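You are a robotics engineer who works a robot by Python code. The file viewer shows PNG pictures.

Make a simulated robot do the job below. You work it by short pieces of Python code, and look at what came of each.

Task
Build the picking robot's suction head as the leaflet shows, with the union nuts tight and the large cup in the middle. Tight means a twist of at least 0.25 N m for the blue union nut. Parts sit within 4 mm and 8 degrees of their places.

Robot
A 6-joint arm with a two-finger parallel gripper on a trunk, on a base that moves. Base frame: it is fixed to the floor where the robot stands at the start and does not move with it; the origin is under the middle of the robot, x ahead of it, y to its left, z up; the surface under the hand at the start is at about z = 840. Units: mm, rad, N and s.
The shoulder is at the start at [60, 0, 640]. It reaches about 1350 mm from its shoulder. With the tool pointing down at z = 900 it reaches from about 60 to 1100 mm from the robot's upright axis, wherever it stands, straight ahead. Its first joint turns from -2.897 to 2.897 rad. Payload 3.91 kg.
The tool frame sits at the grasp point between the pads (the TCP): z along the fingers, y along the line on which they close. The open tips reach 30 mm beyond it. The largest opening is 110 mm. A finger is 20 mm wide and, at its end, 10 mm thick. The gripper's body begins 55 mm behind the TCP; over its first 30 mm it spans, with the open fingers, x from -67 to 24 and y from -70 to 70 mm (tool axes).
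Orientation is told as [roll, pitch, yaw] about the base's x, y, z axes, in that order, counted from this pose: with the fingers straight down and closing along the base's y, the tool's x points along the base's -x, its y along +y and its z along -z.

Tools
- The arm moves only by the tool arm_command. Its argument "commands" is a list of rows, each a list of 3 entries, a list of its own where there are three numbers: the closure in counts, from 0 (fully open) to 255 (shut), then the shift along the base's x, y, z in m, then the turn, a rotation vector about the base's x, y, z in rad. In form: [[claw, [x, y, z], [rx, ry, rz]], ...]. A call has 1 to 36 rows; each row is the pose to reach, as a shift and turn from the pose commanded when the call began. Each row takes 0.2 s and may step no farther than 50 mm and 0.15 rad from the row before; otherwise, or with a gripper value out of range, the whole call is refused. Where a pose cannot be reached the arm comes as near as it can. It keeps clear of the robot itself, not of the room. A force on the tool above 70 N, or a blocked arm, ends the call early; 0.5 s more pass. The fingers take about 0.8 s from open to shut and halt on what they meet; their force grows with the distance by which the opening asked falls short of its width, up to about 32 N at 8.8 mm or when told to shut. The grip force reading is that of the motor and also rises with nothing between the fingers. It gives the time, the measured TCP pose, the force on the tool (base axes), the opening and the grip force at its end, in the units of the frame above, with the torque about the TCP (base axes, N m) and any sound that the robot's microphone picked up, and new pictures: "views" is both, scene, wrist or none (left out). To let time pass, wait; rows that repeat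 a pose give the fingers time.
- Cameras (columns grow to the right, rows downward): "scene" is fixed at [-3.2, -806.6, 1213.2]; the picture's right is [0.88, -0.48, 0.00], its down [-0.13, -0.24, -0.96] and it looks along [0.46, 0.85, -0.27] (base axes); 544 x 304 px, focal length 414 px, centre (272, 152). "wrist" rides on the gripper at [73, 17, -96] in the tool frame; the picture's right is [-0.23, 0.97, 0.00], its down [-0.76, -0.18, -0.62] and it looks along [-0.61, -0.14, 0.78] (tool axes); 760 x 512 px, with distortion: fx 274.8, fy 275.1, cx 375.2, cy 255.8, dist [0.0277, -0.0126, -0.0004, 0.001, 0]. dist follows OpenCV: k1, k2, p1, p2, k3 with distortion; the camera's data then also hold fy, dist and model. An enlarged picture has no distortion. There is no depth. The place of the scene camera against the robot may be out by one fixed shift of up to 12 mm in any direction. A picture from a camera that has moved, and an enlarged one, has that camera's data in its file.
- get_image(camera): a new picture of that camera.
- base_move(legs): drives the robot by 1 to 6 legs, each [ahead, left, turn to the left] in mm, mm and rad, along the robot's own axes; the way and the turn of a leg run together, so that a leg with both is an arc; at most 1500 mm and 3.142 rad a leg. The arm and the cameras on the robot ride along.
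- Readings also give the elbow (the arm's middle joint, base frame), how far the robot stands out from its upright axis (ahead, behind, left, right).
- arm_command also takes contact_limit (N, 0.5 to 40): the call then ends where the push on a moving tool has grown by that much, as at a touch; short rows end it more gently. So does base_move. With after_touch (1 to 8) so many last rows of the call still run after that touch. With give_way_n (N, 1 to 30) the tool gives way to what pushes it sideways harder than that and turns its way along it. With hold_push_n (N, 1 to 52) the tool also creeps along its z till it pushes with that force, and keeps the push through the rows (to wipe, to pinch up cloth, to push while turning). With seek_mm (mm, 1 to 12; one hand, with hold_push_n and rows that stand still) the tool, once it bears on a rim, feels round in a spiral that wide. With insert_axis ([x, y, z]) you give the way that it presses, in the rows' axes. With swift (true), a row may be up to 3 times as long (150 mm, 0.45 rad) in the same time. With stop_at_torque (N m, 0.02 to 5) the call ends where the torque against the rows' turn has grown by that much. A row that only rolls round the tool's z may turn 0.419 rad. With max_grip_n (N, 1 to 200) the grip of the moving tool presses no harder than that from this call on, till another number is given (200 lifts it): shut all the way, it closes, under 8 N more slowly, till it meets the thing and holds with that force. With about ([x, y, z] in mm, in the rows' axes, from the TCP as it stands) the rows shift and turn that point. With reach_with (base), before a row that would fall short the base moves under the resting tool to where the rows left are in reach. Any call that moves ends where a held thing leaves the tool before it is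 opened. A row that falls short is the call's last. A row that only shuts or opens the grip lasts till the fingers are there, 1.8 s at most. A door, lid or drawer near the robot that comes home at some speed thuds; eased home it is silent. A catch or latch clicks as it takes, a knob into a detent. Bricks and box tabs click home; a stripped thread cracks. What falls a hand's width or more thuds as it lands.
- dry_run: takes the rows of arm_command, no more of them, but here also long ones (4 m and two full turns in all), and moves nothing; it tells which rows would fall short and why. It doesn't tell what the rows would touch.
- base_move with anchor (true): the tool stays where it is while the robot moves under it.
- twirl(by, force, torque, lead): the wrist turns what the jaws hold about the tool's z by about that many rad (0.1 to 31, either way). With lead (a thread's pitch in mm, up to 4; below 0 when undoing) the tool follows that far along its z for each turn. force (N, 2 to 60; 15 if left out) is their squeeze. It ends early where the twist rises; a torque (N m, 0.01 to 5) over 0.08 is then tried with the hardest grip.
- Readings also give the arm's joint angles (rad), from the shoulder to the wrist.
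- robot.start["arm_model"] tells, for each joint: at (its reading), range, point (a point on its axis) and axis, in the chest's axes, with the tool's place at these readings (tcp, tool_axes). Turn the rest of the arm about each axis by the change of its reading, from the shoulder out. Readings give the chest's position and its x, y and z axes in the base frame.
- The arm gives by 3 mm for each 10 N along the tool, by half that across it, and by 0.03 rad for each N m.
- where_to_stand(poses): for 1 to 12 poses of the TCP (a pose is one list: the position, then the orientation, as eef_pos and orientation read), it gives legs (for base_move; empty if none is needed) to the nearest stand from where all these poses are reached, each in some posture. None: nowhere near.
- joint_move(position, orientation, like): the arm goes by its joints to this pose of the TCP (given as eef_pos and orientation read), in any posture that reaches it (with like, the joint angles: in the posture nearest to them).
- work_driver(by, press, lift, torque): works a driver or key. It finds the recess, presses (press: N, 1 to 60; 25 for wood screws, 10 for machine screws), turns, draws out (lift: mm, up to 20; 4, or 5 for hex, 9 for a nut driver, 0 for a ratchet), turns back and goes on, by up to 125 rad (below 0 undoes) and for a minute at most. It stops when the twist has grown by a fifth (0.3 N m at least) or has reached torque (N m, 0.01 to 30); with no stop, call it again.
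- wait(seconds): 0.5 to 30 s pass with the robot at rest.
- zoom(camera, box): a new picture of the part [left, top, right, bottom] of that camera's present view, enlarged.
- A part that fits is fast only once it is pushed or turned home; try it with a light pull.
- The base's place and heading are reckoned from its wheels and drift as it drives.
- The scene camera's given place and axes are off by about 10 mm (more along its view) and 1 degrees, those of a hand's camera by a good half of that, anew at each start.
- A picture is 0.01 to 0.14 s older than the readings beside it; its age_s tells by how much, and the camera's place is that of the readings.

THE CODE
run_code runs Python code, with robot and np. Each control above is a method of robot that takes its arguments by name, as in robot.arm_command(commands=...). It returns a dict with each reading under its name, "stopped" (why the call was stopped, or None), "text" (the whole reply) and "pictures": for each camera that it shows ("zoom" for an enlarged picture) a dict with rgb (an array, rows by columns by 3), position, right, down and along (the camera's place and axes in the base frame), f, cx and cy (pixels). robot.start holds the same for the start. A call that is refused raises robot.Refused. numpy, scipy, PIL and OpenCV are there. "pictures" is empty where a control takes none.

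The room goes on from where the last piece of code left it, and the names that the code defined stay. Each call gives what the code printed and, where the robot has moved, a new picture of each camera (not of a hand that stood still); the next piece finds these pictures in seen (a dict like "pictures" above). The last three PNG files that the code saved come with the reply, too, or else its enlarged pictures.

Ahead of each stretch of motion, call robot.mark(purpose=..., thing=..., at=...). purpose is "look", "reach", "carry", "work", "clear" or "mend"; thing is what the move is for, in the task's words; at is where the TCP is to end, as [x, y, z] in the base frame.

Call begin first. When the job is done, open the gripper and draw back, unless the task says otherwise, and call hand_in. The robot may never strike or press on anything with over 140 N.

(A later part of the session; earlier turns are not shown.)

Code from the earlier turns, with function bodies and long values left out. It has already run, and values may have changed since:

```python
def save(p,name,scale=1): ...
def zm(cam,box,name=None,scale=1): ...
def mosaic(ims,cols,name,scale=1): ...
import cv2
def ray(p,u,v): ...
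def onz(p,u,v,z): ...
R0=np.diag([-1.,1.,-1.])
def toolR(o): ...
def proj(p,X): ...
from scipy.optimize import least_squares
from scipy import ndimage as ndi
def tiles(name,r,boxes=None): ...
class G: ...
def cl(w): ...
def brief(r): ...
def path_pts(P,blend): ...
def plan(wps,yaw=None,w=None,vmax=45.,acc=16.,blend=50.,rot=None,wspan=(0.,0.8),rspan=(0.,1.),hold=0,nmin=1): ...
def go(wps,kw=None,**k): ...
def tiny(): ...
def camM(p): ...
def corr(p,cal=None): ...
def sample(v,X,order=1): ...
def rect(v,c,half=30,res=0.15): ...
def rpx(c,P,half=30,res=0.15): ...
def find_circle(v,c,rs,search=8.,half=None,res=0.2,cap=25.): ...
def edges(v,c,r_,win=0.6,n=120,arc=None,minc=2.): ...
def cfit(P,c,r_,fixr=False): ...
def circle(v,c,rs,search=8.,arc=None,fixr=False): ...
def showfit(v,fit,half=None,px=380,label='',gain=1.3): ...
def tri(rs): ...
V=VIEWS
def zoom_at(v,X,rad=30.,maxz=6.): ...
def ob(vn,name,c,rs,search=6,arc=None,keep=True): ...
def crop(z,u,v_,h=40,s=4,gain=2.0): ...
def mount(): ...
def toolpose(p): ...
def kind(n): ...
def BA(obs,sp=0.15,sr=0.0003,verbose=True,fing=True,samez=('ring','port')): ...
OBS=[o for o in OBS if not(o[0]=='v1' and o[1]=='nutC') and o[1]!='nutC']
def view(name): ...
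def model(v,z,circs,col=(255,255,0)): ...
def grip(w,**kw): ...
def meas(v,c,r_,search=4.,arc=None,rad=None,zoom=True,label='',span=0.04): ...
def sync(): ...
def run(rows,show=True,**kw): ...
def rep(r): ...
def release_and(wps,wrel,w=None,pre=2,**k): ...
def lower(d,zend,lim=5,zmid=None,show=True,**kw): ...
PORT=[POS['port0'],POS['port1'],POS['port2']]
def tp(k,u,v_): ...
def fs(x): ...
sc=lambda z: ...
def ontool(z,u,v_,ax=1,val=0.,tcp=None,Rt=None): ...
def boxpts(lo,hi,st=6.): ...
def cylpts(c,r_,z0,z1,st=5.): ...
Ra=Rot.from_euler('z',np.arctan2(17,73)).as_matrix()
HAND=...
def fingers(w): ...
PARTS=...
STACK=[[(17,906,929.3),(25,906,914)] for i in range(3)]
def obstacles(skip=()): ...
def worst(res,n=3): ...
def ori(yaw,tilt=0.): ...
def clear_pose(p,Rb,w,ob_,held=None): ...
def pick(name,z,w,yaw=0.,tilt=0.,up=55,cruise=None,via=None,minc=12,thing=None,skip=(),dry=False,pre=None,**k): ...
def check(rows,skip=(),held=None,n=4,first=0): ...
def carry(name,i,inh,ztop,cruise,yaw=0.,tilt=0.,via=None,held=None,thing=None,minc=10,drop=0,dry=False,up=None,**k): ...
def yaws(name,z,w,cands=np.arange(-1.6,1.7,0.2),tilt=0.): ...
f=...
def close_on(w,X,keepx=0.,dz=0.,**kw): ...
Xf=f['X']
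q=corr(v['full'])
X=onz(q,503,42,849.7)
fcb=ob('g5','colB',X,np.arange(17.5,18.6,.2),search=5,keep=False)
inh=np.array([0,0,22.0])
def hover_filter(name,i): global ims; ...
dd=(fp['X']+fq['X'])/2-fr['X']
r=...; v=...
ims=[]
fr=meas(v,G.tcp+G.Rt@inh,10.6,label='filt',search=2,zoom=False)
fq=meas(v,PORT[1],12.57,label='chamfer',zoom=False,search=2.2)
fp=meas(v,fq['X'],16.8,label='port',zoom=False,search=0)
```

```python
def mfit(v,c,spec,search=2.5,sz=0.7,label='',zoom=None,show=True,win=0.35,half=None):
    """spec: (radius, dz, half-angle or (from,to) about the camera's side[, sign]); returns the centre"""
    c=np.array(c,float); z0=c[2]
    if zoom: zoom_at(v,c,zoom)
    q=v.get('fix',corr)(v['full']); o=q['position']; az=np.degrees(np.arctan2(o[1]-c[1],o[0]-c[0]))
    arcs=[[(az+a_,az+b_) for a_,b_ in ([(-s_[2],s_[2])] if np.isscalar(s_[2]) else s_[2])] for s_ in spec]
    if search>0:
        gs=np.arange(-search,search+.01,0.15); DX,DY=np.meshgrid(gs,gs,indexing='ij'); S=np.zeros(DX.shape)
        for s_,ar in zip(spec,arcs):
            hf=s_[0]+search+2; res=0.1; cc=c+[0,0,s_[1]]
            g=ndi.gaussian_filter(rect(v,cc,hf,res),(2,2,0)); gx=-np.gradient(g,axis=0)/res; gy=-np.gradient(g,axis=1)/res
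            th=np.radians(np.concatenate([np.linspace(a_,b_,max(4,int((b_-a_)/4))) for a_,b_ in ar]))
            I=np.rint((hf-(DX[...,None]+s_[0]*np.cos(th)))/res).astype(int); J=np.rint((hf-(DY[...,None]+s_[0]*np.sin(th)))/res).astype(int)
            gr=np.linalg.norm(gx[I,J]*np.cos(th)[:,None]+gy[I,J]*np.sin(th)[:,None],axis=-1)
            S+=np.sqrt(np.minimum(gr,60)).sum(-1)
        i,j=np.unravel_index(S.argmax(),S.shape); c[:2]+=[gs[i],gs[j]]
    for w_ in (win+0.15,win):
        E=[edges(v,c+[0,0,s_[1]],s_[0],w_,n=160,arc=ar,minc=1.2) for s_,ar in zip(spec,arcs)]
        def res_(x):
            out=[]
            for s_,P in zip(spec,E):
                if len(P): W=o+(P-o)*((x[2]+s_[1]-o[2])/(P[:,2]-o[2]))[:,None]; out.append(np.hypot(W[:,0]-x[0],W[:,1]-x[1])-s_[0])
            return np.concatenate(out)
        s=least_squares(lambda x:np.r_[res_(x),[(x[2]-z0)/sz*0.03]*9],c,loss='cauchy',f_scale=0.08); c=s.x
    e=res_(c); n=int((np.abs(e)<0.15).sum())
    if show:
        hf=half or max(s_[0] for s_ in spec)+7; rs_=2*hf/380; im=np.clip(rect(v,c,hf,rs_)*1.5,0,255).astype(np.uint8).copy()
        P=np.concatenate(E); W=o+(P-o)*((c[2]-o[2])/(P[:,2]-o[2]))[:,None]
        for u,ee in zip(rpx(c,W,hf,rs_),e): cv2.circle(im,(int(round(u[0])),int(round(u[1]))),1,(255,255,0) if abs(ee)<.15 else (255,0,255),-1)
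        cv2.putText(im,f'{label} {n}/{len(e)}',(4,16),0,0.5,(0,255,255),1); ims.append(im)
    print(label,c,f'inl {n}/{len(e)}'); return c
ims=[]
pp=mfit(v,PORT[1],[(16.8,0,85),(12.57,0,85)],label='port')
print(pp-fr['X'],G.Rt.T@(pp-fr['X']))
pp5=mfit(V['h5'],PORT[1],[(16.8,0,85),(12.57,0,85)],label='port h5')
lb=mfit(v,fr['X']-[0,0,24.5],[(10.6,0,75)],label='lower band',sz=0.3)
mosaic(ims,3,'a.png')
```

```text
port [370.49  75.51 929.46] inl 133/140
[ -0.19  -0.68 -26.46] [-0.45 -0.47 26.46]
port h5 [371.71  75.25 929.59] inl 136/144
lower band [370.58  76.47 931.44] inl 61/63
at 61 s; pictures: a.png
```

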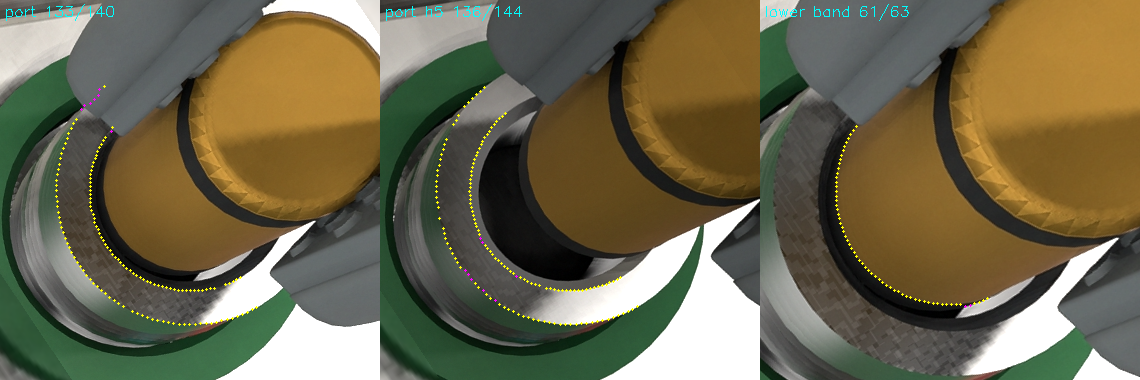

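```python
r=lower([-0.15,-0.7],959,lim=7,zmid=G.cmd[2]-2)
v=view('p5'); z=zoom_at(v,PORT[1]+[0,0,5],28); save(z,'b.png')
if G.cmd[2]<963.5:
    STACK[1].append((10.5,929,942)); robot.mark(purpose='clear',thing='brass filter',at=[371,76,1000]); r=grip(32)
    r=pick('filtC',890,38,yaw=-0.9,thing='brass filter',skip=['port1'],up=45,minc=15,via=[[470,-120,1005],[619.5,-228.7,975]])
    if r:
        v=view('g6'); ims=[]; f=meas(v,[619.5,-228.7,868.5],10.6,label='filt'); inh=G.Rt.T@(f['X']-G.tcp); print(inh); mosaic([v['tiles'][0],ims[0]],2,'a.png')
```

```text
t62.5 tcp [370.9   75.5  961.85] err [-1.2   0.03 -0.04] rpy [-0.005, 0.005, -0.753] F [0.4, -1.3, -0.1] T [-0.04, -0.04, 0.01] w 19.9 gf 12.8 stopped in row 5: the force on the tool changed by as much as was aske 
t63.0 tcp [373.33  74.42 961.89] err [ 1.23 -1.05  0.01] rpy [-0.004, 0.004, -0.752] F [0.2, 0.4, 0.2] T [-0.02, 0.0, 0.0] w 32.0 gf 0.1  {'mean force': [-0.09, 0.07, 0.2]}
15 rows; clearance fing-bar 29 (row 0), lamp-stemB 45 (row 14), fing-port0 47 (row 3), lamp-port0 67 (row 0)
t66.6 tcp [ 619.54 -229.14  888.28] err [ 0.04 -0.44 -1.72] rpy [0.005, 0.005, -0.905] F [0.2, -0.2, -0.2] T [0.0, 0.01, -0.02] w 38.0 gf 0.0  
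filt at z guess [ 618.42 -227.25  868.5 ] r 10.53 by size [ 618.62 -227.66  867.76] n 113
[ 1.64  0.09 20.54]
at 67 s; pictures: scene, wrist, b.png, a.png
```

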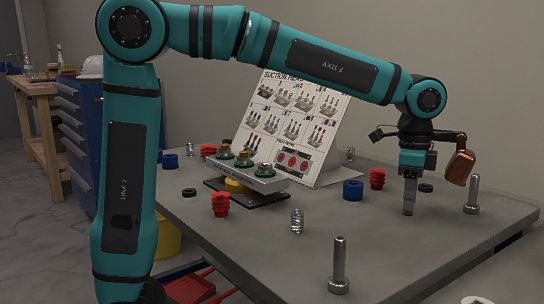

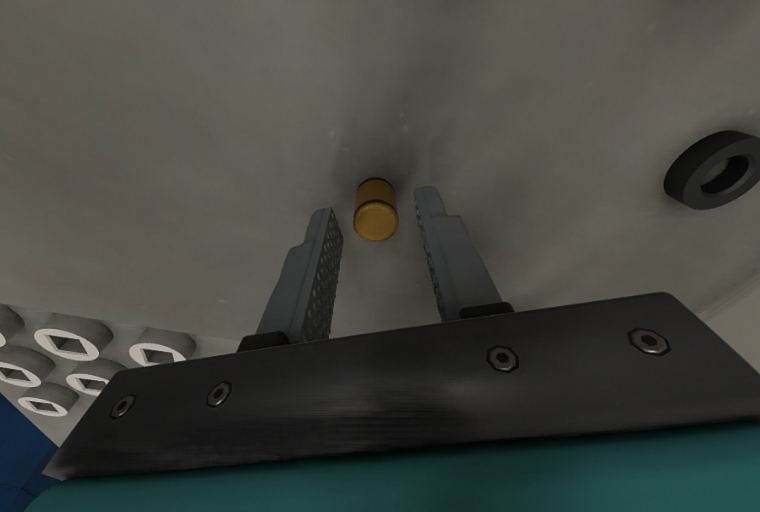

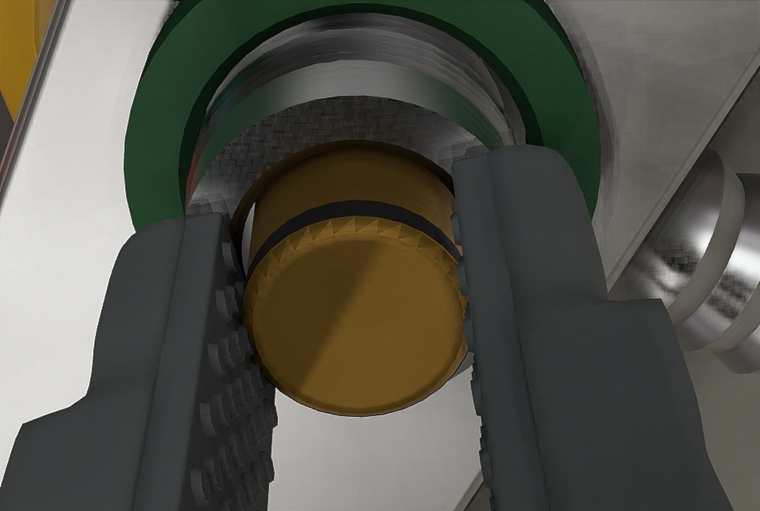

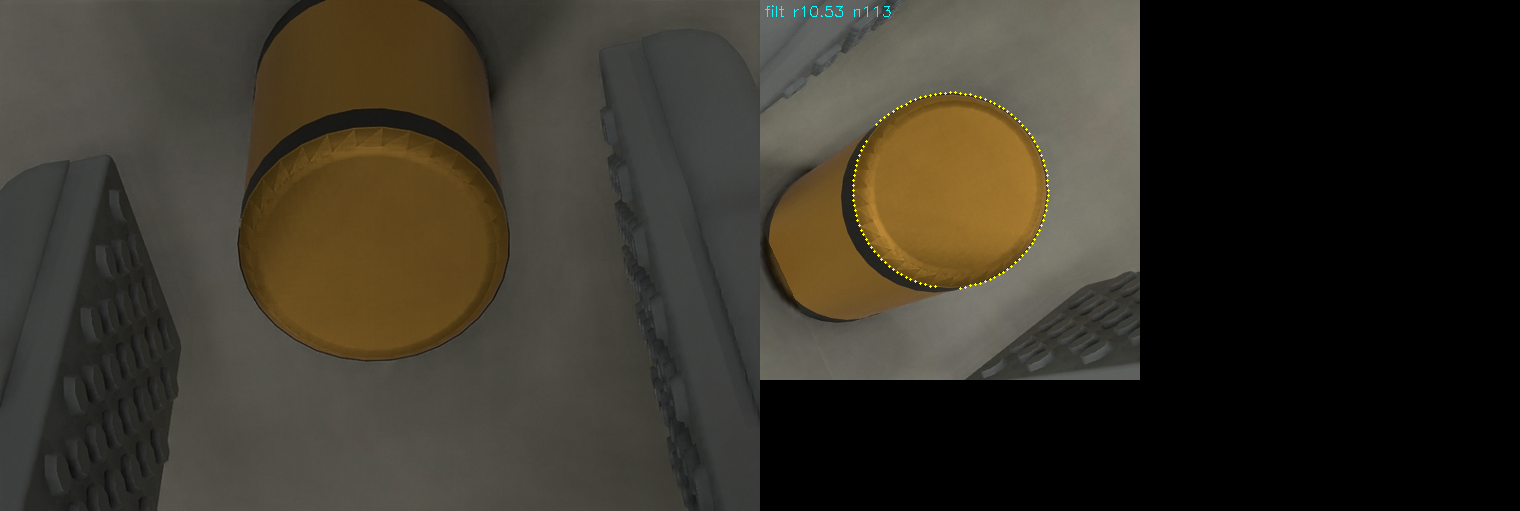

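```python
Xf=f['X']; q=corr(v['full']); ims=[]
X=onz(q,728,170,849.7); zoom_at(v,X,24); fcc=ob('g6','colC',X,np.arange(17.5,18.6,.2),search=6,keep=False)
zA=zm('scene',[300,45,490,200]); zB=zm('scene',[360,60,490,133]); zC=zm('scene',[365,115,495,200])
wc=G.tcp+G.Rt@[0,0,-205]; er=np.r_[wc[:2]-[60,0],0]; er/=np.linalg.norm(er); el=np.array([-er[1],er[0],0])
print(wc,G.r['elbow'],G.r['joint angles'])
def gridon(z,lat,s=2):
    im=cv2.resize(np.clip(z['rgb']*1.3,0,255).astype(np.uint8),None,fx=s,fy=s,interpolation=cv2.INTER_CUBIC); q=sc(z)
    for a_ in range(-300,101,50):
        for b_ in range(-100,126,25):
            u=proj(q,wc+er*a_+el*lat+[0,0,b_])[0]*s; cv2.circle(im,(int(u[0]),int(u[1])),3,(255,255,0) if (a_==0 or b_==0) else (255,80,80),-1)
    return im
zD=zm('scene',[270,30,470,142])
mosaic([gridon(zD,0)],1,'a.png',1.3)
im=cv2.resize(np.clip(zC['rgb']*1.3,0,255).astype(np.uint8),None,fx=2,fy=2,interpolation=cv2.INTER_CUBIC); q=sc(zC)
for k in('lamp','cam','body'):
    for u in proj(q,G.tcp+HAND[k]@G.Rt.T)[::7]*2: cv2.circle(im,(int(u[0]),int(u[1])),1,(255,255,0),-1)
save(im,'b.png')
```

```text
g6 colC [ 765.52 -143.39  849.7 ] 18.14 116
[ 619.31 -230.5  1093.28] [126.2, -27.4, 1231.5] [0.391, 0.038, 0.0, 1.862, 0.005, 1.239, 0.513]
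at 67 s; pictures: a.png, b.png
```

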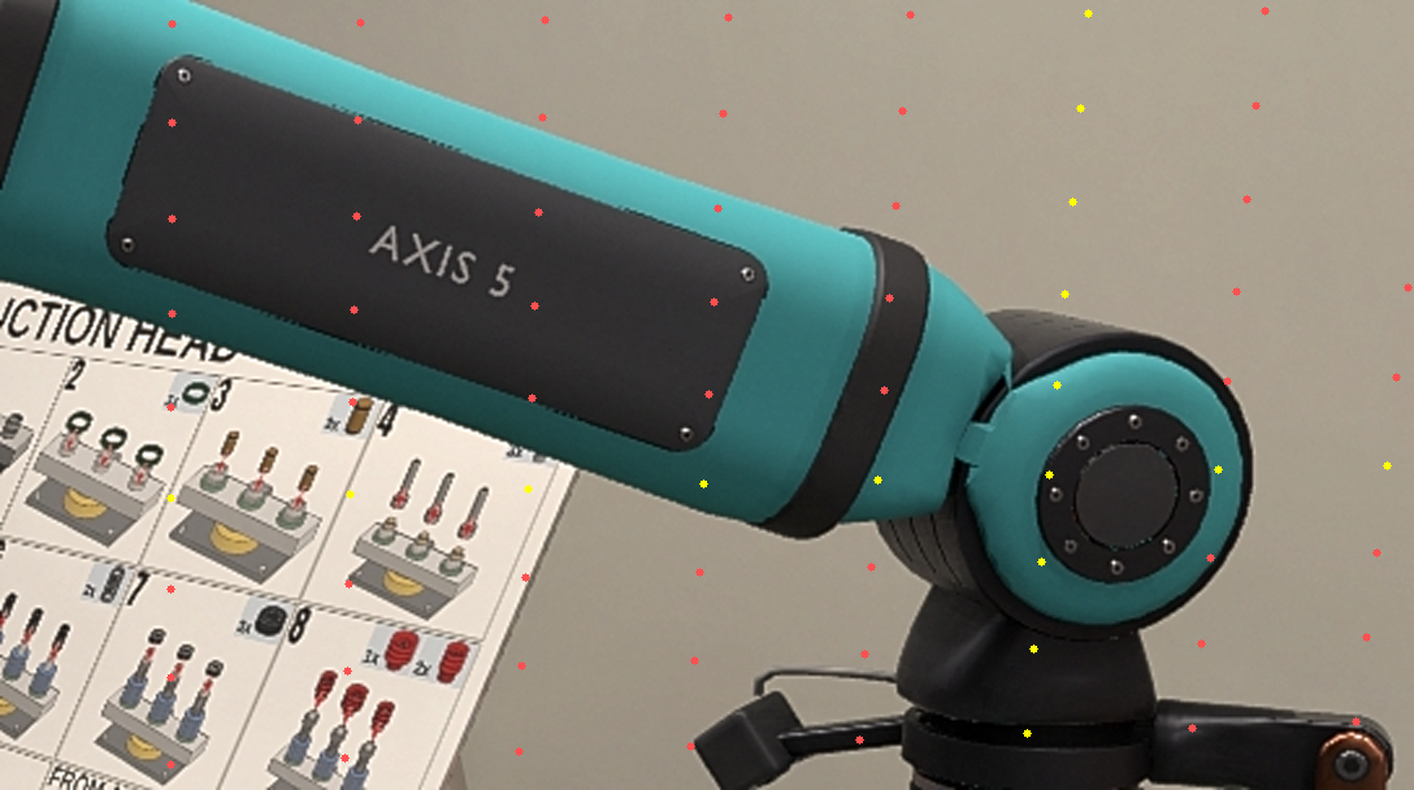

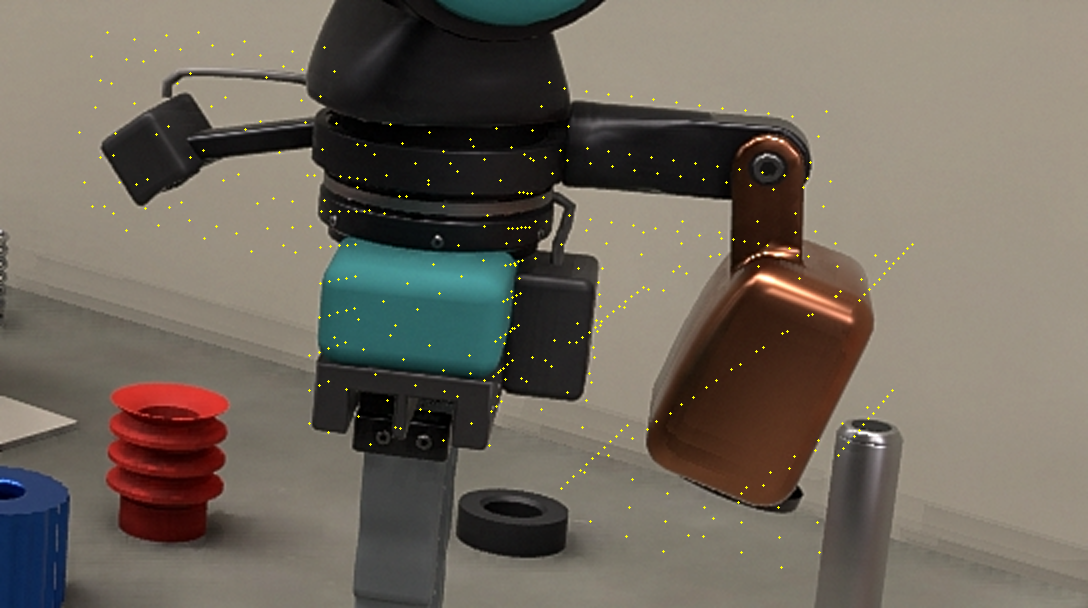

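```python
PARTS['colC'][:3]=[765.5,-143.4,18]
q5=corr(V['g5']['full']); qh=corr(V['h5']['full']); q1=corr(V['g1']['full'])
E=np.array([onz(q5,283,2,839.7),onz(q5,250,185,839.7),onz(q5,220,346,839.7),onz(qh,103,2,839.7),onz(qh,139,365,839.7),onz(q1,300,2,839.7),onz(q1,2,176,839.7)]); print(E); pf=np.polyfit(E[:,1],E[:,0],1); print(pf)
zU=zm('scene',[20,150,260,304]); q=sc(zU); s=2
im=cv2.resize(np.clip(zU['rgb']*1.6,0,255).astype(np.uint8),None,fx=s,fy=s,interpolation=cv2.INTER_CUBIC)
for a_ in range(-100,126,25):
    for zz in range(640,1001,50):
        u=proj(q,np.array([60,0,zz])+er*a_)[0]*s; cv2.circle(im,(int(u[0]),int(u[1])),3,(255,255,0) if (a_==0 or zz==840) else (255,80,80),-1)
save(im,'a.png',1.3)
```

```text
[[ 167.72   78.45  839.7 ]
 [ 180.34    0.76  839.7 ]
 [ 206.56 -159.44  839.7 ]
 [ 176.92   48.27  839.7 ]
 [ 248.05 -424.08  839.7 ]
 [ 201.64 -131.17  839.7 ]
 [ 225.28 -284.45  839.7 ]]
[ -0.16 181.53]
at 67 s; pictures: a.png
```

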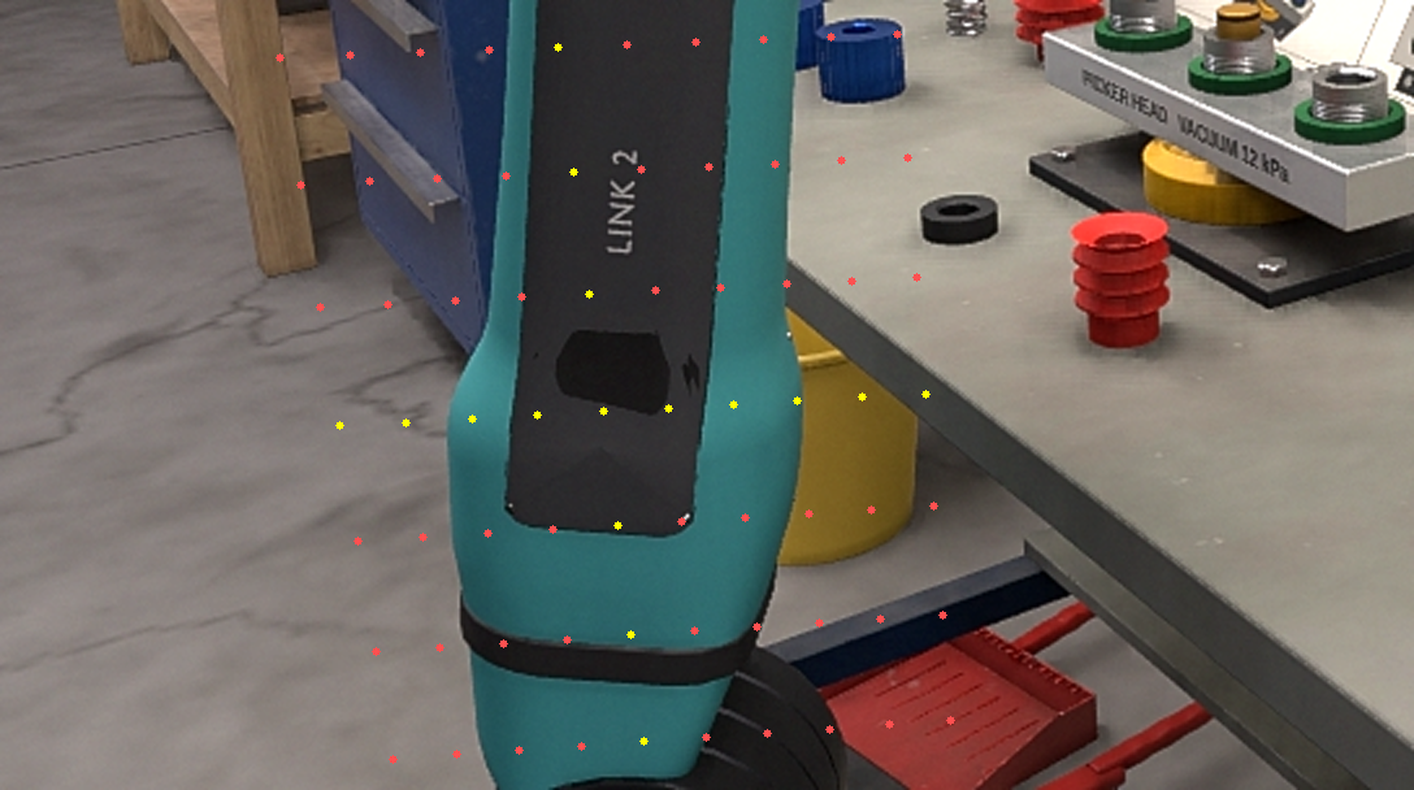

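```python
FR=44.
HAND['wrist']=np.r_[cylpts([0,0],37,-175,-120,8)]
HAND['lamp']=np.r_[boxpts([-118,-34,-110],[-52,34,-40]),boxpts([-100,-20,-150],[-30,20,-110]),boxpts([-116,-30,-110],[-52,30,-40])@Ra.T]
WALL=[866.,-0.155]; EDGE=[181.5,-0.158]
def clear_pose(p,Rb,w,ob_,held=None,base=None):
    Rt=Rb.as_matrix()@R0; res={}
    H=dict(HAND); H['fing']=fingers(w)
    if held is not None: H['held']=cylpts([0,0],*held) if len(held)==3 else held
    wall=lambda W:((WALL[0]+WALL[1]*W[:,1]-W[:,0])*0.988).min()
    for k,P in H.items():
        W=p+P@Rt.T; d,i=ob_[0].query(W); j=d.argmin(); res[(k,str(ob_[1][i[j]]))]=d[j]
        res[(k,'wall')]=wall(W)
        if k in('lamp','cam','body'): res[(k,'table')]=W[:,2].min()-840
    sh=(G.base if base is None else np.array(base))+[60,0]
    wc=p+Rt@[0,0,-205]; rad=wc[:2]-sh; rn=np.linalg.norm(rad); D=np.hypot(rn,wc[2]-640); L1,L2=595,549
    a1=np.arctan2(wc[2]-640,rn)+np.arccos(np.clip((L1*L1+D*D-L2*L2)/(2*L1*D),-1,1))
    er,ez=L1*np.cos(a1),640+L1*np.sin(a1); sl=np.arctan2(ez-wc[2],rn-er)+np.radians(4.8)
    e3=np.r_[-rad/rn*np.cos(sl),np.sin(sl)]
    W=wc+np.linspace(55,500,50)[:,None]*e3; d,i=ob_[0].query(W); j=d.argmin(); res[('forearm',str(ob_[1][i[j]]))]=d[j]-FR
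    ax=np.cross(e3,Rt[:,2]); ax/=np.linalg.norm(ax)+1e-9; b1=e3; b2=np.cross(ax,b1)
    Hh=cylpts([0,0],43,-54,54,10); W=wc+Hh[:,:1]*b1+Hh[:,1:2]*b2+Hh[:,2:]*ax
    d,i=ob_[0].query(W); j=d.argmin(); res[('hub',str(ob_[1][i[j]]))]=d[j]; res[('hub','wall')]=wall(W)
    q2=np.pi/2-a1-np.radians(4.7); c=sh+rad/rn*200*np.tan(q2)
    res[('upper arm','table')]=(EDGE[0]+EDGE[1]*c[1]-c[0])*0.988-64/np.cos(q2)
    if D>L1+L2-15: res[('reach','limit')]=L1+L2-15-D
    return res
r,d=close_on(16,Xf,keepx=None)
inh=np.array([1.5,0,20.8])
r=carry('filtC',0,inh,929.3+12+28.8,1010,yaw=-0.5,held=(11,20,50),thing='brass filter',drop=30,up=985)
def hover_filter(name,i):
    global ims
    v=view(name); ims=[]
    fr=meas(v,G.tcp+G.Rt@inh,10.6,label='filt',search=2)
    pp=mfit(v,PORT[i],[(16.8,0,90),(12.57,0,95)],label='port',zoom=24)
    print('in hand',G.Rt.T@(fr['X']-G.tcp),'port-part',pp-fr['X'],'port in cmd frame',pp-G.tcp+G.cmd); mosaic([v['tiles'][1]]+[np.hstack(ims)],2,'a.png'); return pp-fr['X']
if r: dd=hover_filter('h6',0)
```

```text
t67.7 tcp [ 619.97 -228.98  888.42] err [ 0.47 -0.28 -1.58] rpy [0.005, 0.005, -0.905] F [-0.2, -0.1, -0.3] T [0.04, -0.01, -0.01] w 19.9 gf 12.3  {'mean force': [-0.24, -0.27, 0.24]}
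13 rows; clearance lamp-stemB 18 (row 0), held-bar 35 (row 12), upper arm-table 49 (row 0), fing-bar 55 (row 12)
t71.5 tcp [386.06 -13.21 990.9 ] err [-0.76  0.15 -0.  ] rpy [0.005, 0.004, -0.501] F [-0.5, 0.0, -0.2] T [0.01, 0.02, -0.03] w 19.9 gf 11.5  
filt at z guess [384.79 -12.51 970.11] r 10.68 by size [384.43 -12.2  970.88] n 94
port [384.35 -13.02 929.69] inl 159/161
in hand [ 1.82  0.01 20.03] port-part [ -0.08  -0.82 -41.19] port in cmd frame [385.11 -13.17 929.7 ]
at 71 s; pictures: scene, wrist, a.png
```

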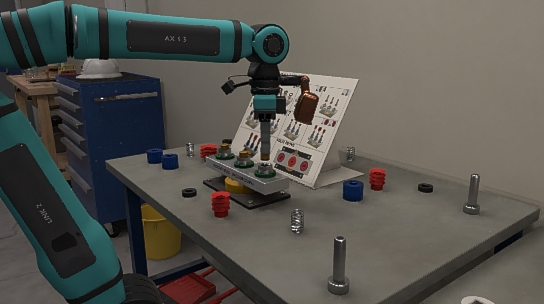

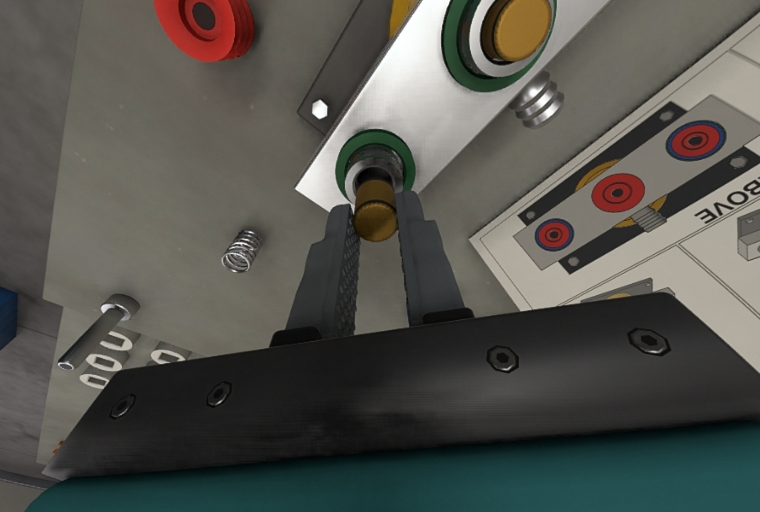

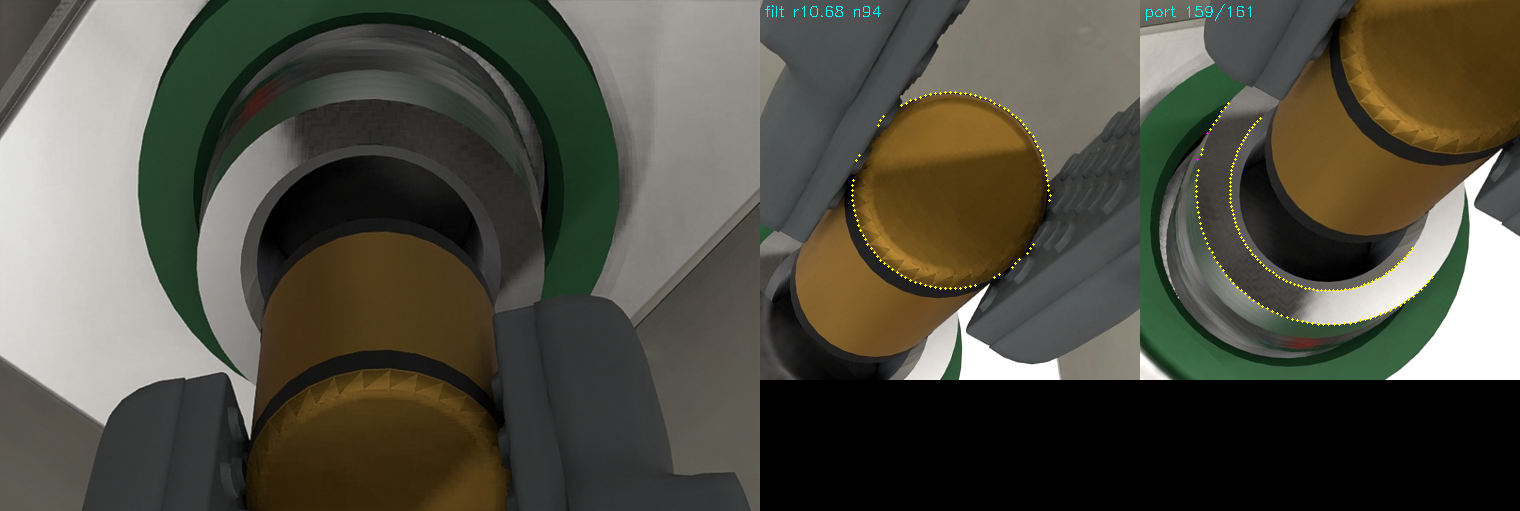

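```python
v=V['h6']; ims=[]; q=corr(v['full'])
X=onz(q,67,364,925.7); zs1=zoom_at(v,X,20); print(X)
zs2=zm('wrist',[40,280,170,385]); v['tiles'].append(zs2)
ob('h6','stemA',X,np.arange(4,6,.15),search=4,keep=False)
ob('v2','stemA',[322,-375,925.7],np.arange(4,6,.15),search=4,keep=False)
ob('v0','stemB',[748.2,-286.3,925.7],np.arange(4,6,.15),search=4,keep=False)
ob('l1','stemC',[717.5,368.9,925.7],np.arange(4,6,.15),search=4,keep=False)
zs3=zoom_at(v,[370,-178,865],25)
mosaic(ims,4,'a.png'); mosaic([zs2,zs3],2,'b.png')
r=lower(dd,957.5,lim=7)
v=view('p6'); z=zoom_at(v,PORT[0]+[0,0,5],28); save(z,'c.png')
if G.cmd[2]<962.5:
    STACK[0].append((10.5,929,942)); robot.mark(purpose='clear',thing='brass filter',at=[386,-13,1000]); r=grip(32)
```

```text
[ 321.04 -369.32  925.7 ]
h6 stemA [ 321.28 -372.51  925.7 ] 5.88 42
v2 stemA [ 323.66 -374.15  925.7 ] 5.55 120
v0 stemB [ 748.94 -285.94  925.7 ] 5.5 113
l1 stemC [718.3  369.46 925.7 ] 5.46 120
t73.8 tcp [386.54 -15.04 960.05] err [-0.19 -0.86 -0.03] rpy [0.002, 0.004, -0.5] F [0.0, 0.0, 0.5] T [-0.01, 0.0, 0.01] w 19.9 gf 12.6 stopped in row 8: the force on the tool changed by as much as was aske 
t74.3 tcp [385.96 -15.33 960.1 ] err [-0.77 -1.15  0.02] rpy [0.002, 0.005, -0.5] F [0.2, -0.8, 0.7] T [0.01, 0.01, 0.04] w 31.7 gf 0.0  {'mean force': [-0.24, -0.48, 0.21]}
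at 74 s; pictures: scene, wrist, a.png, b.png, c.png
```

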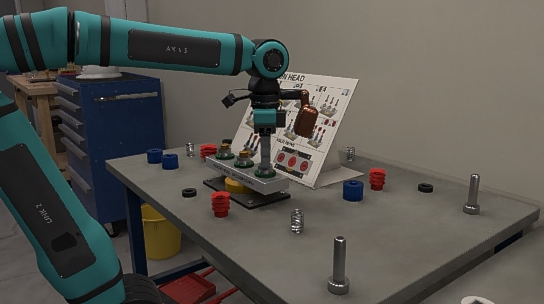

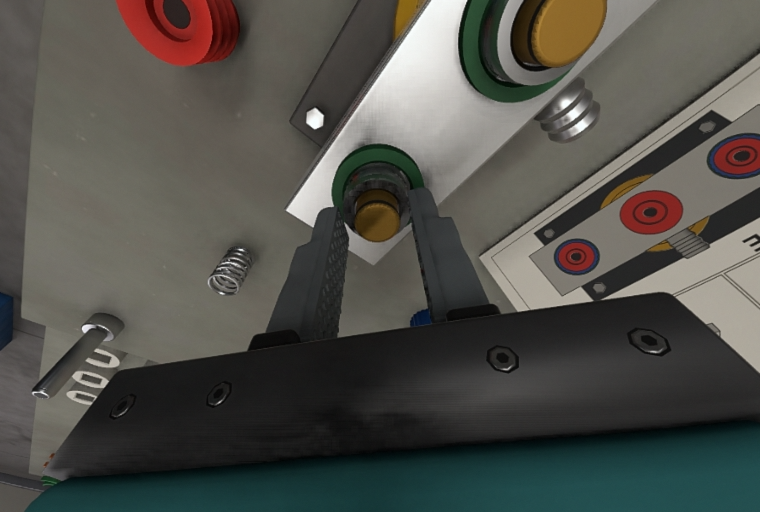

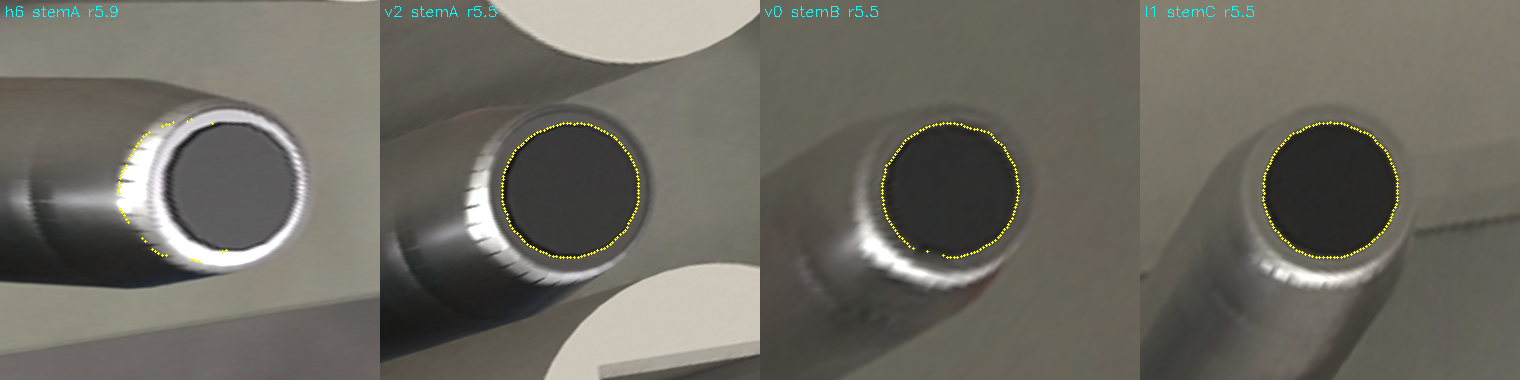

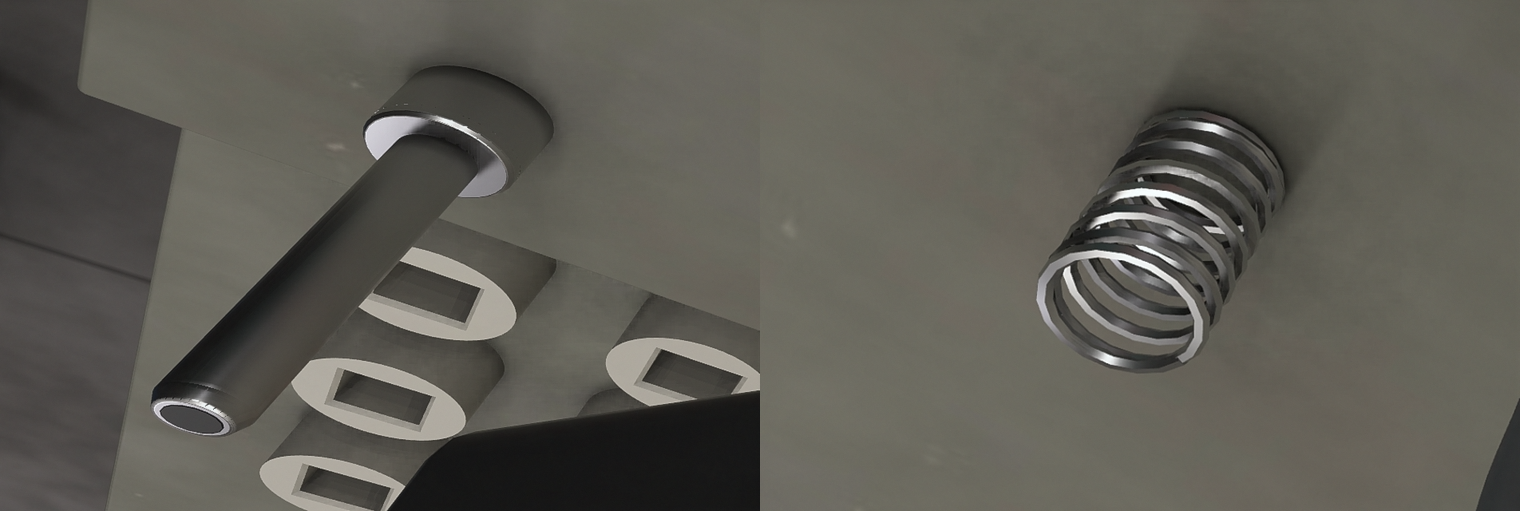

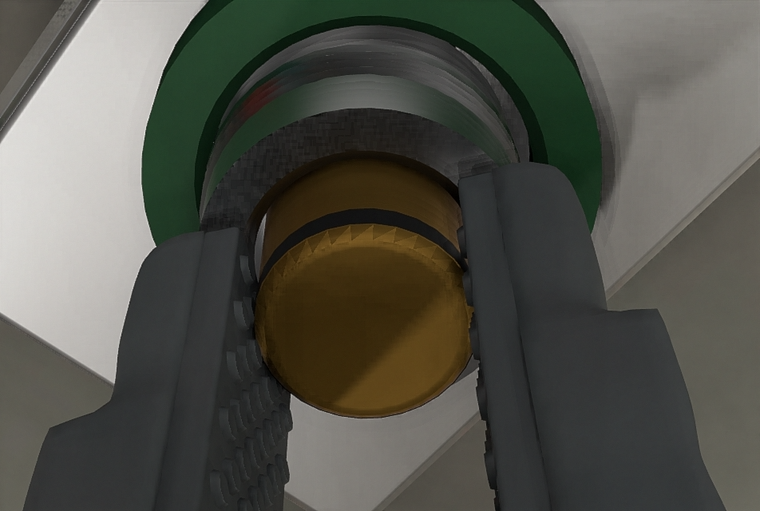

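```python
PARTS['stemA']=[322.5,-375.2,16,926]; PARTS['stemB']=[748.6,-286.1,16,926]; PARTS['stemC']=[716.5,368.8,16,926]
r=pick('stemA',926,36,yaw=-0.5,thing='stem',skip=['port0'],up=45,minc=15,via=[[322.5,-375.2,1000]])
if r:
    v=view('g7'); ims=[]; f=meas(v,[322.5,-375.2,925.7],5.5,label='tip',search=3,rad=20); print(G.Rt.T@(f['X']-G.tcp))
    zoom_at(v,[322.5,-375.2,850],24)
    ob('g7','head',np.r_[f['c'][:2],855],np.arange(14,17.5,.2),search=2,keep=False)
    mosaic([v['tiles'][0],v['tiles'][1],np.hstack(ims)],2,'a.png')
```

```text
14 rows; clearance fing-bar 27 (row 0), upper arm-table 74 (row 13), body-port1 80 (row 0), fing-sprB 87 (row 6)
t77.7 tcp [ 323.23 -376.1   926.7 ] err [ 0.73 -0.9   0.7 ] rpy [-0.002, 0.0, -0.501] F [0.7, -1.2, 0.5] T [0.02, -0.02, 0.01] w 36.1 gf 0.2  
tip at z guess [ 323.23 -375.04  925.7 ] r 5.47 by size [ 323.48 -375.26  925.26] n 120
[0.18 0.86 1.43]
g7 head [ 323.58 -375.41  855.  ] 15.21 84
at 78 s; pictures: scene, wrist, a.png
```

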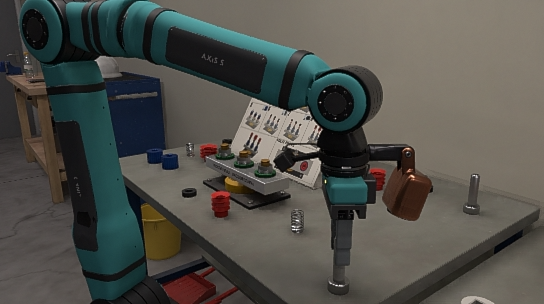

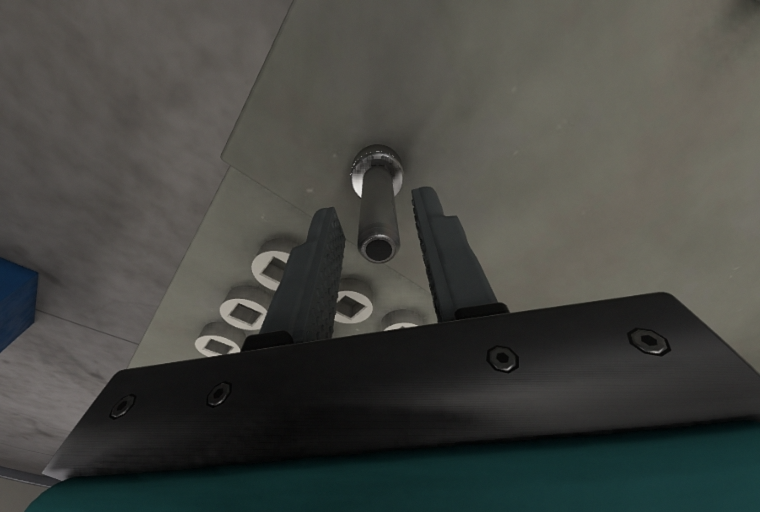

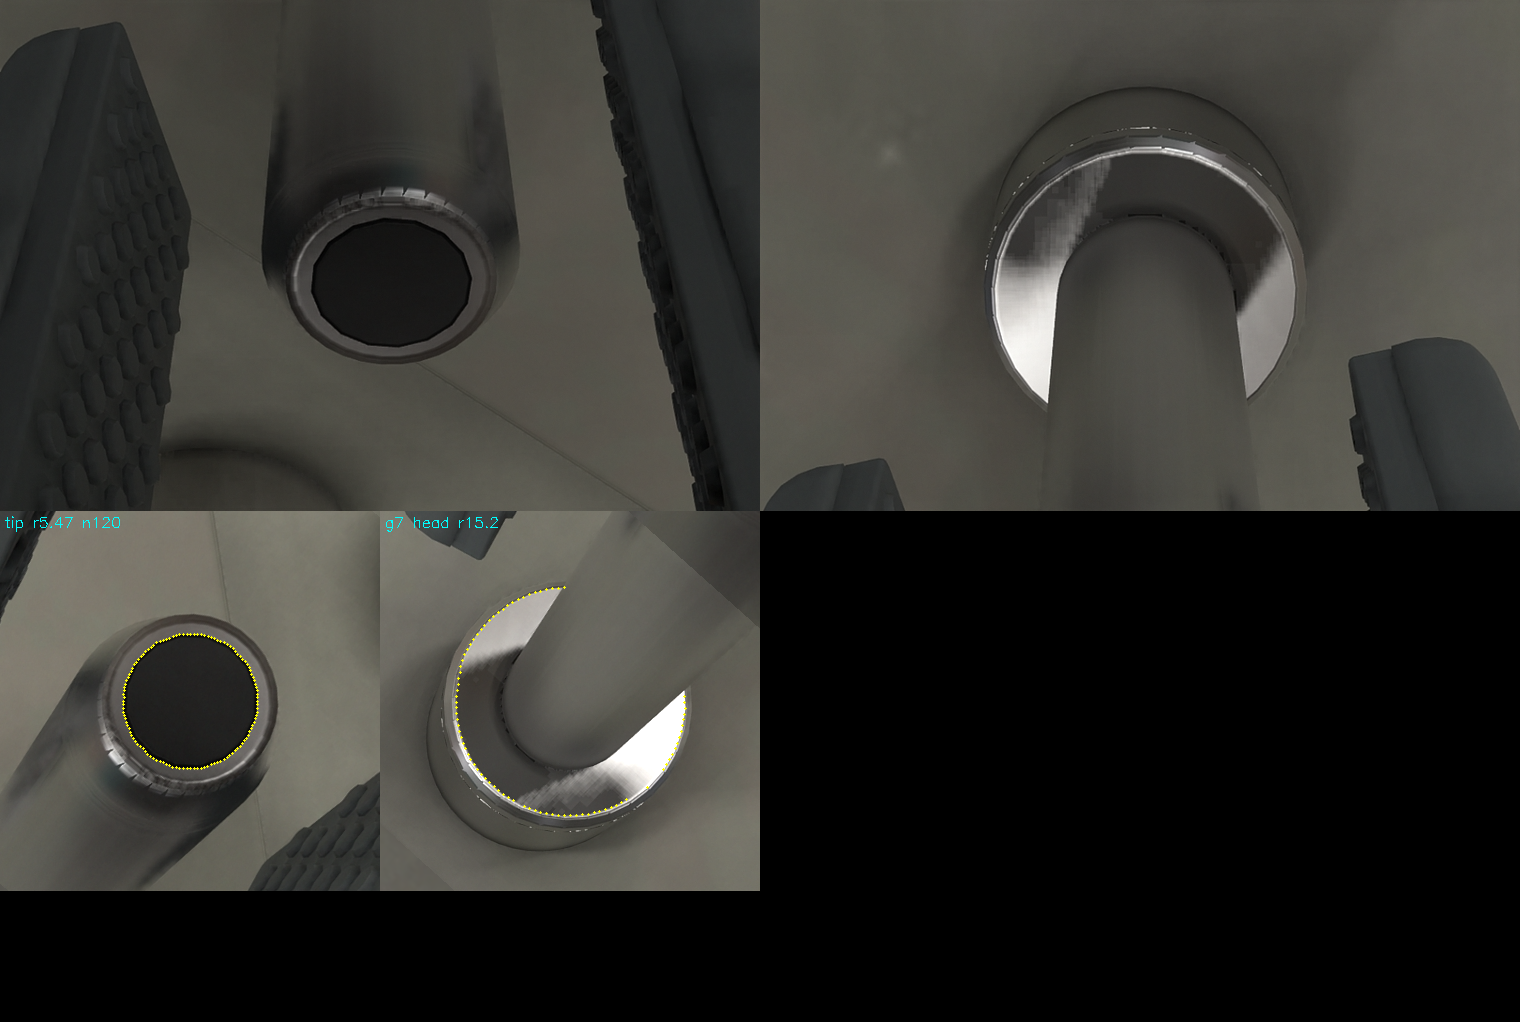

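```python
r,d=close_on(10,f['X'],keepx=None)
inh=np.array([0.2,0,86.6])   # the head's bottom
r=carry('stemA',1,inh,964,1062,yaw=-0.3,held=(17,30,87),thing='stem',drop=35,up=1040,via=[[370,-60,1066]])
def hover_stem(name,i,zb=964):
    global ims
    v=view(name); ims=[]
    b=G.tcp+G.Rt@inh
    ft=meas(v,b+[0,0,85.8],5.5,label='tip',search=2.5,rad=20)
    hd=mfit(v,np.r_[ft['X'][:2],b[2]+15.3],[(15.2,0,125)],label='head',zoom=26,search=2,sz=0.4)
    hb=mfit(v,hd-[0,0,15.3],[(16.2,0,55)],label='head foot',search=0.9,sz=0.1)
    pp=mfit(v,PORT[i],[(16.8,0,75)],label='port',search=2.,zoom=24)
    ff=mfit(v,pp+[0,0,10.8],[(10.6,0,45)],label='filter',search=1.,sz=0.1)
    print('tip in hand',G.Rt.T@(ft['X']-G.tcp),'head in hand',G.Rt.T@(hd-G.tcp)); print('port-head',pp-hd,'filter-head',ff-hd,'foot-head',hb-hd,'port in cmd frame',pp-G.tcp+G.cmd)
    mosaic([v['tiles'][-1],np.hstack(ims[1:3]),np.hstack(ims[3:5])],2,'a.png'); return hd,pp,ff
if r: hd,pp,ff=hover_stem('h7',1)
```

```text
t78.4 tcp [ 322.54 -375.87  924.64] err [-0.38 -1.43 -1.36] rpy [-0.001, 0.001, -0.5] F [-0.5, 0.0, 0.4] T [-0.03, -0.05, 0.0] w 17.2 gf 24.4  
17 rows; clearance held-port0 37 (row 12), held-bar 58 (row 16), upper arm-table 74 (row 0), held-sprB 82 (row 7)
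t82.3 tcp [ 371.78   76.23 1051.09] err [ 0.05 -0.12  0.49] rpy [-0.001, 0.0, -0.308] F [0.4, 0.0, -2.0] T [0.03, -0.02, 0.01] w 17.2 gf 24.5  
tip at z guess [ 371.18   76.46 1050.29] r 5.47 by size [ 371.45   76.3  1049.88] n 120
head [371.25  76.61 980.96] inl 73/85
head foot [370.71  76.76 965.67] inl 46/48
port [371.76  76.2  929.23] inl 64/65
filter [371.27  76.74 940.02] inl 33/36
tip in hand [ 0.34 -0.03  1.21] head in hand [ 0.59  0.27 70.12]
port-head [  0.5   -0.41 -51.74] filter-head [  0.02   0.12 -40.94] foot-head [ -0.54   0.15 -15.29] port in cmd frame [371.71  76.31 928.74]
at 82 s; pictures: scene, wrist, a.png
```

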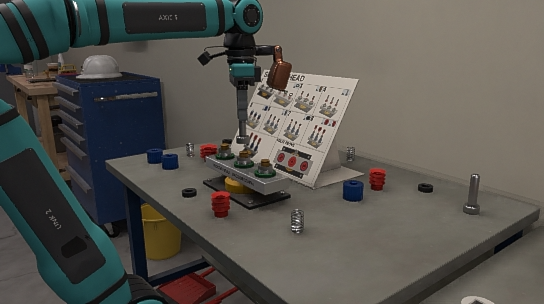

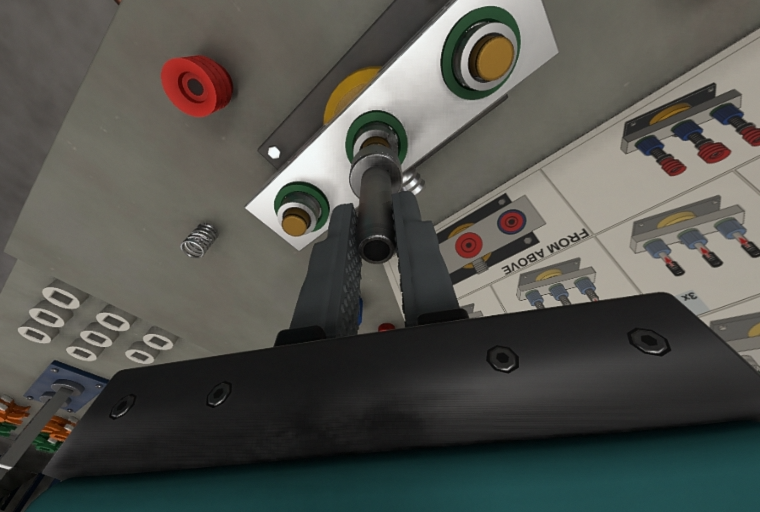

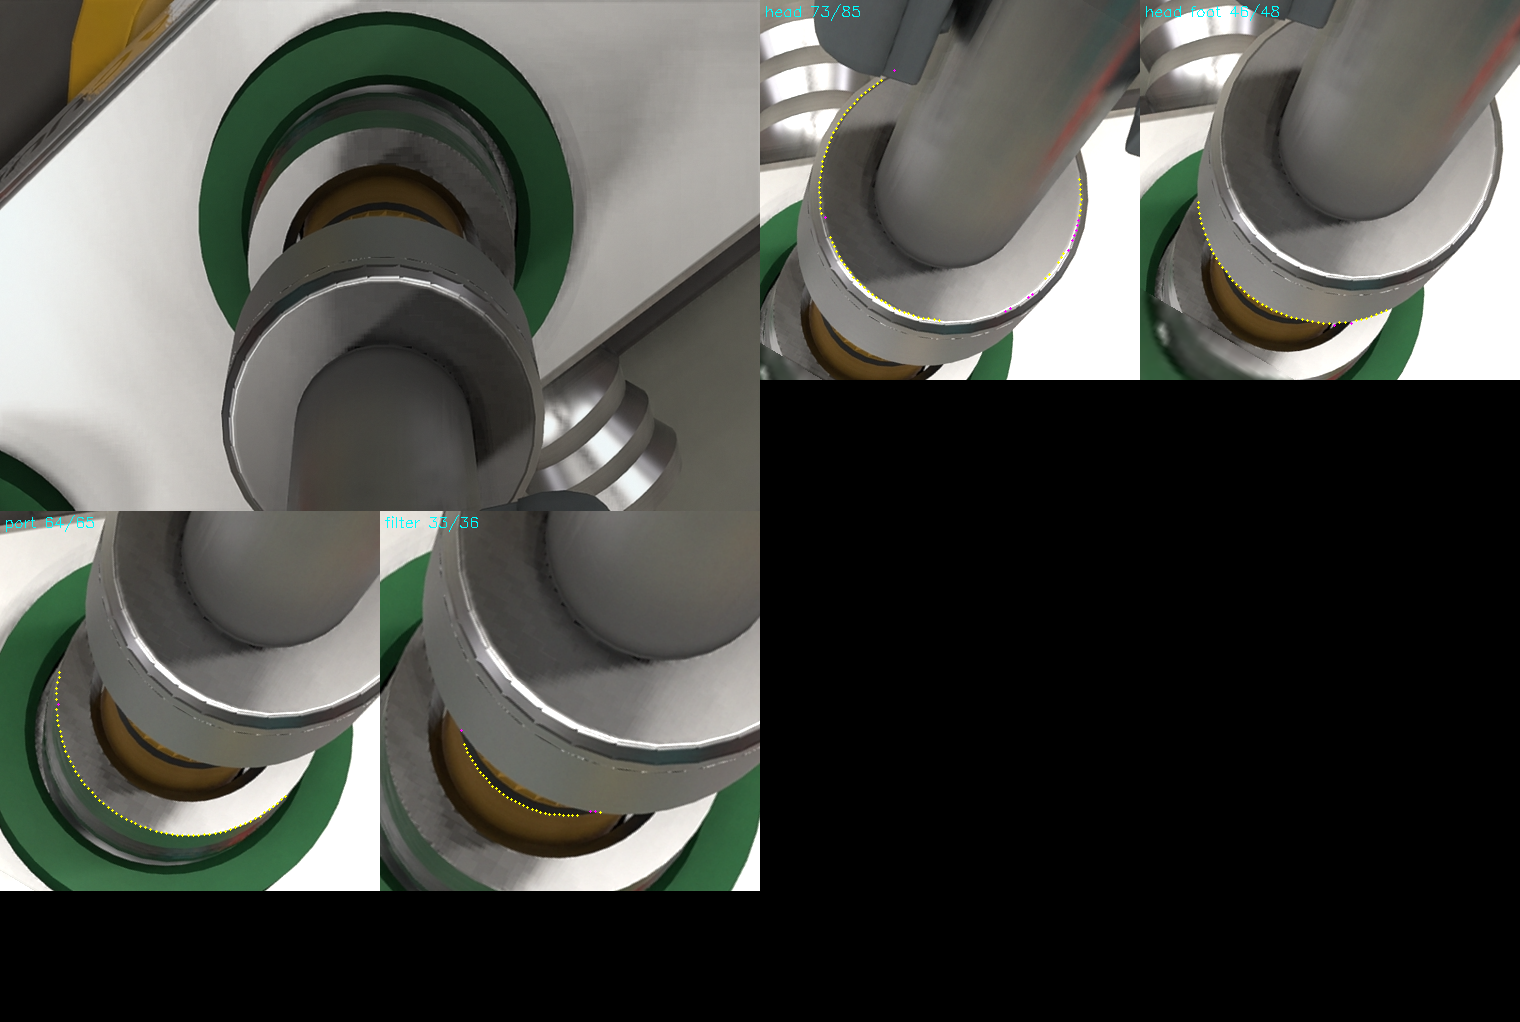

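```python
r=lower([0.4,-0.3],1011,lim=7,zmid=1040)
v=view('p7'); z=zoom_at(v,PORT[1]+[0,0,5],28)
zs_=zm('scene',[200,135,290,186]); mosaic([z,zs_],2,'b.png')
```

```text
t84.8 tcp [ 371.88   76.77 1015.62] err [-0.25  0.72  0.01] rpy [-0.0, -0.0, -0.305] F [0.3, -0.3, 0.0] T [0.0, -0.02, 0.0] w 17.1 gf 24.3 stopped in row 9: the force on the tool changed by as much as was aske
at 85 s; pictures: scene, wrist, b.png
```

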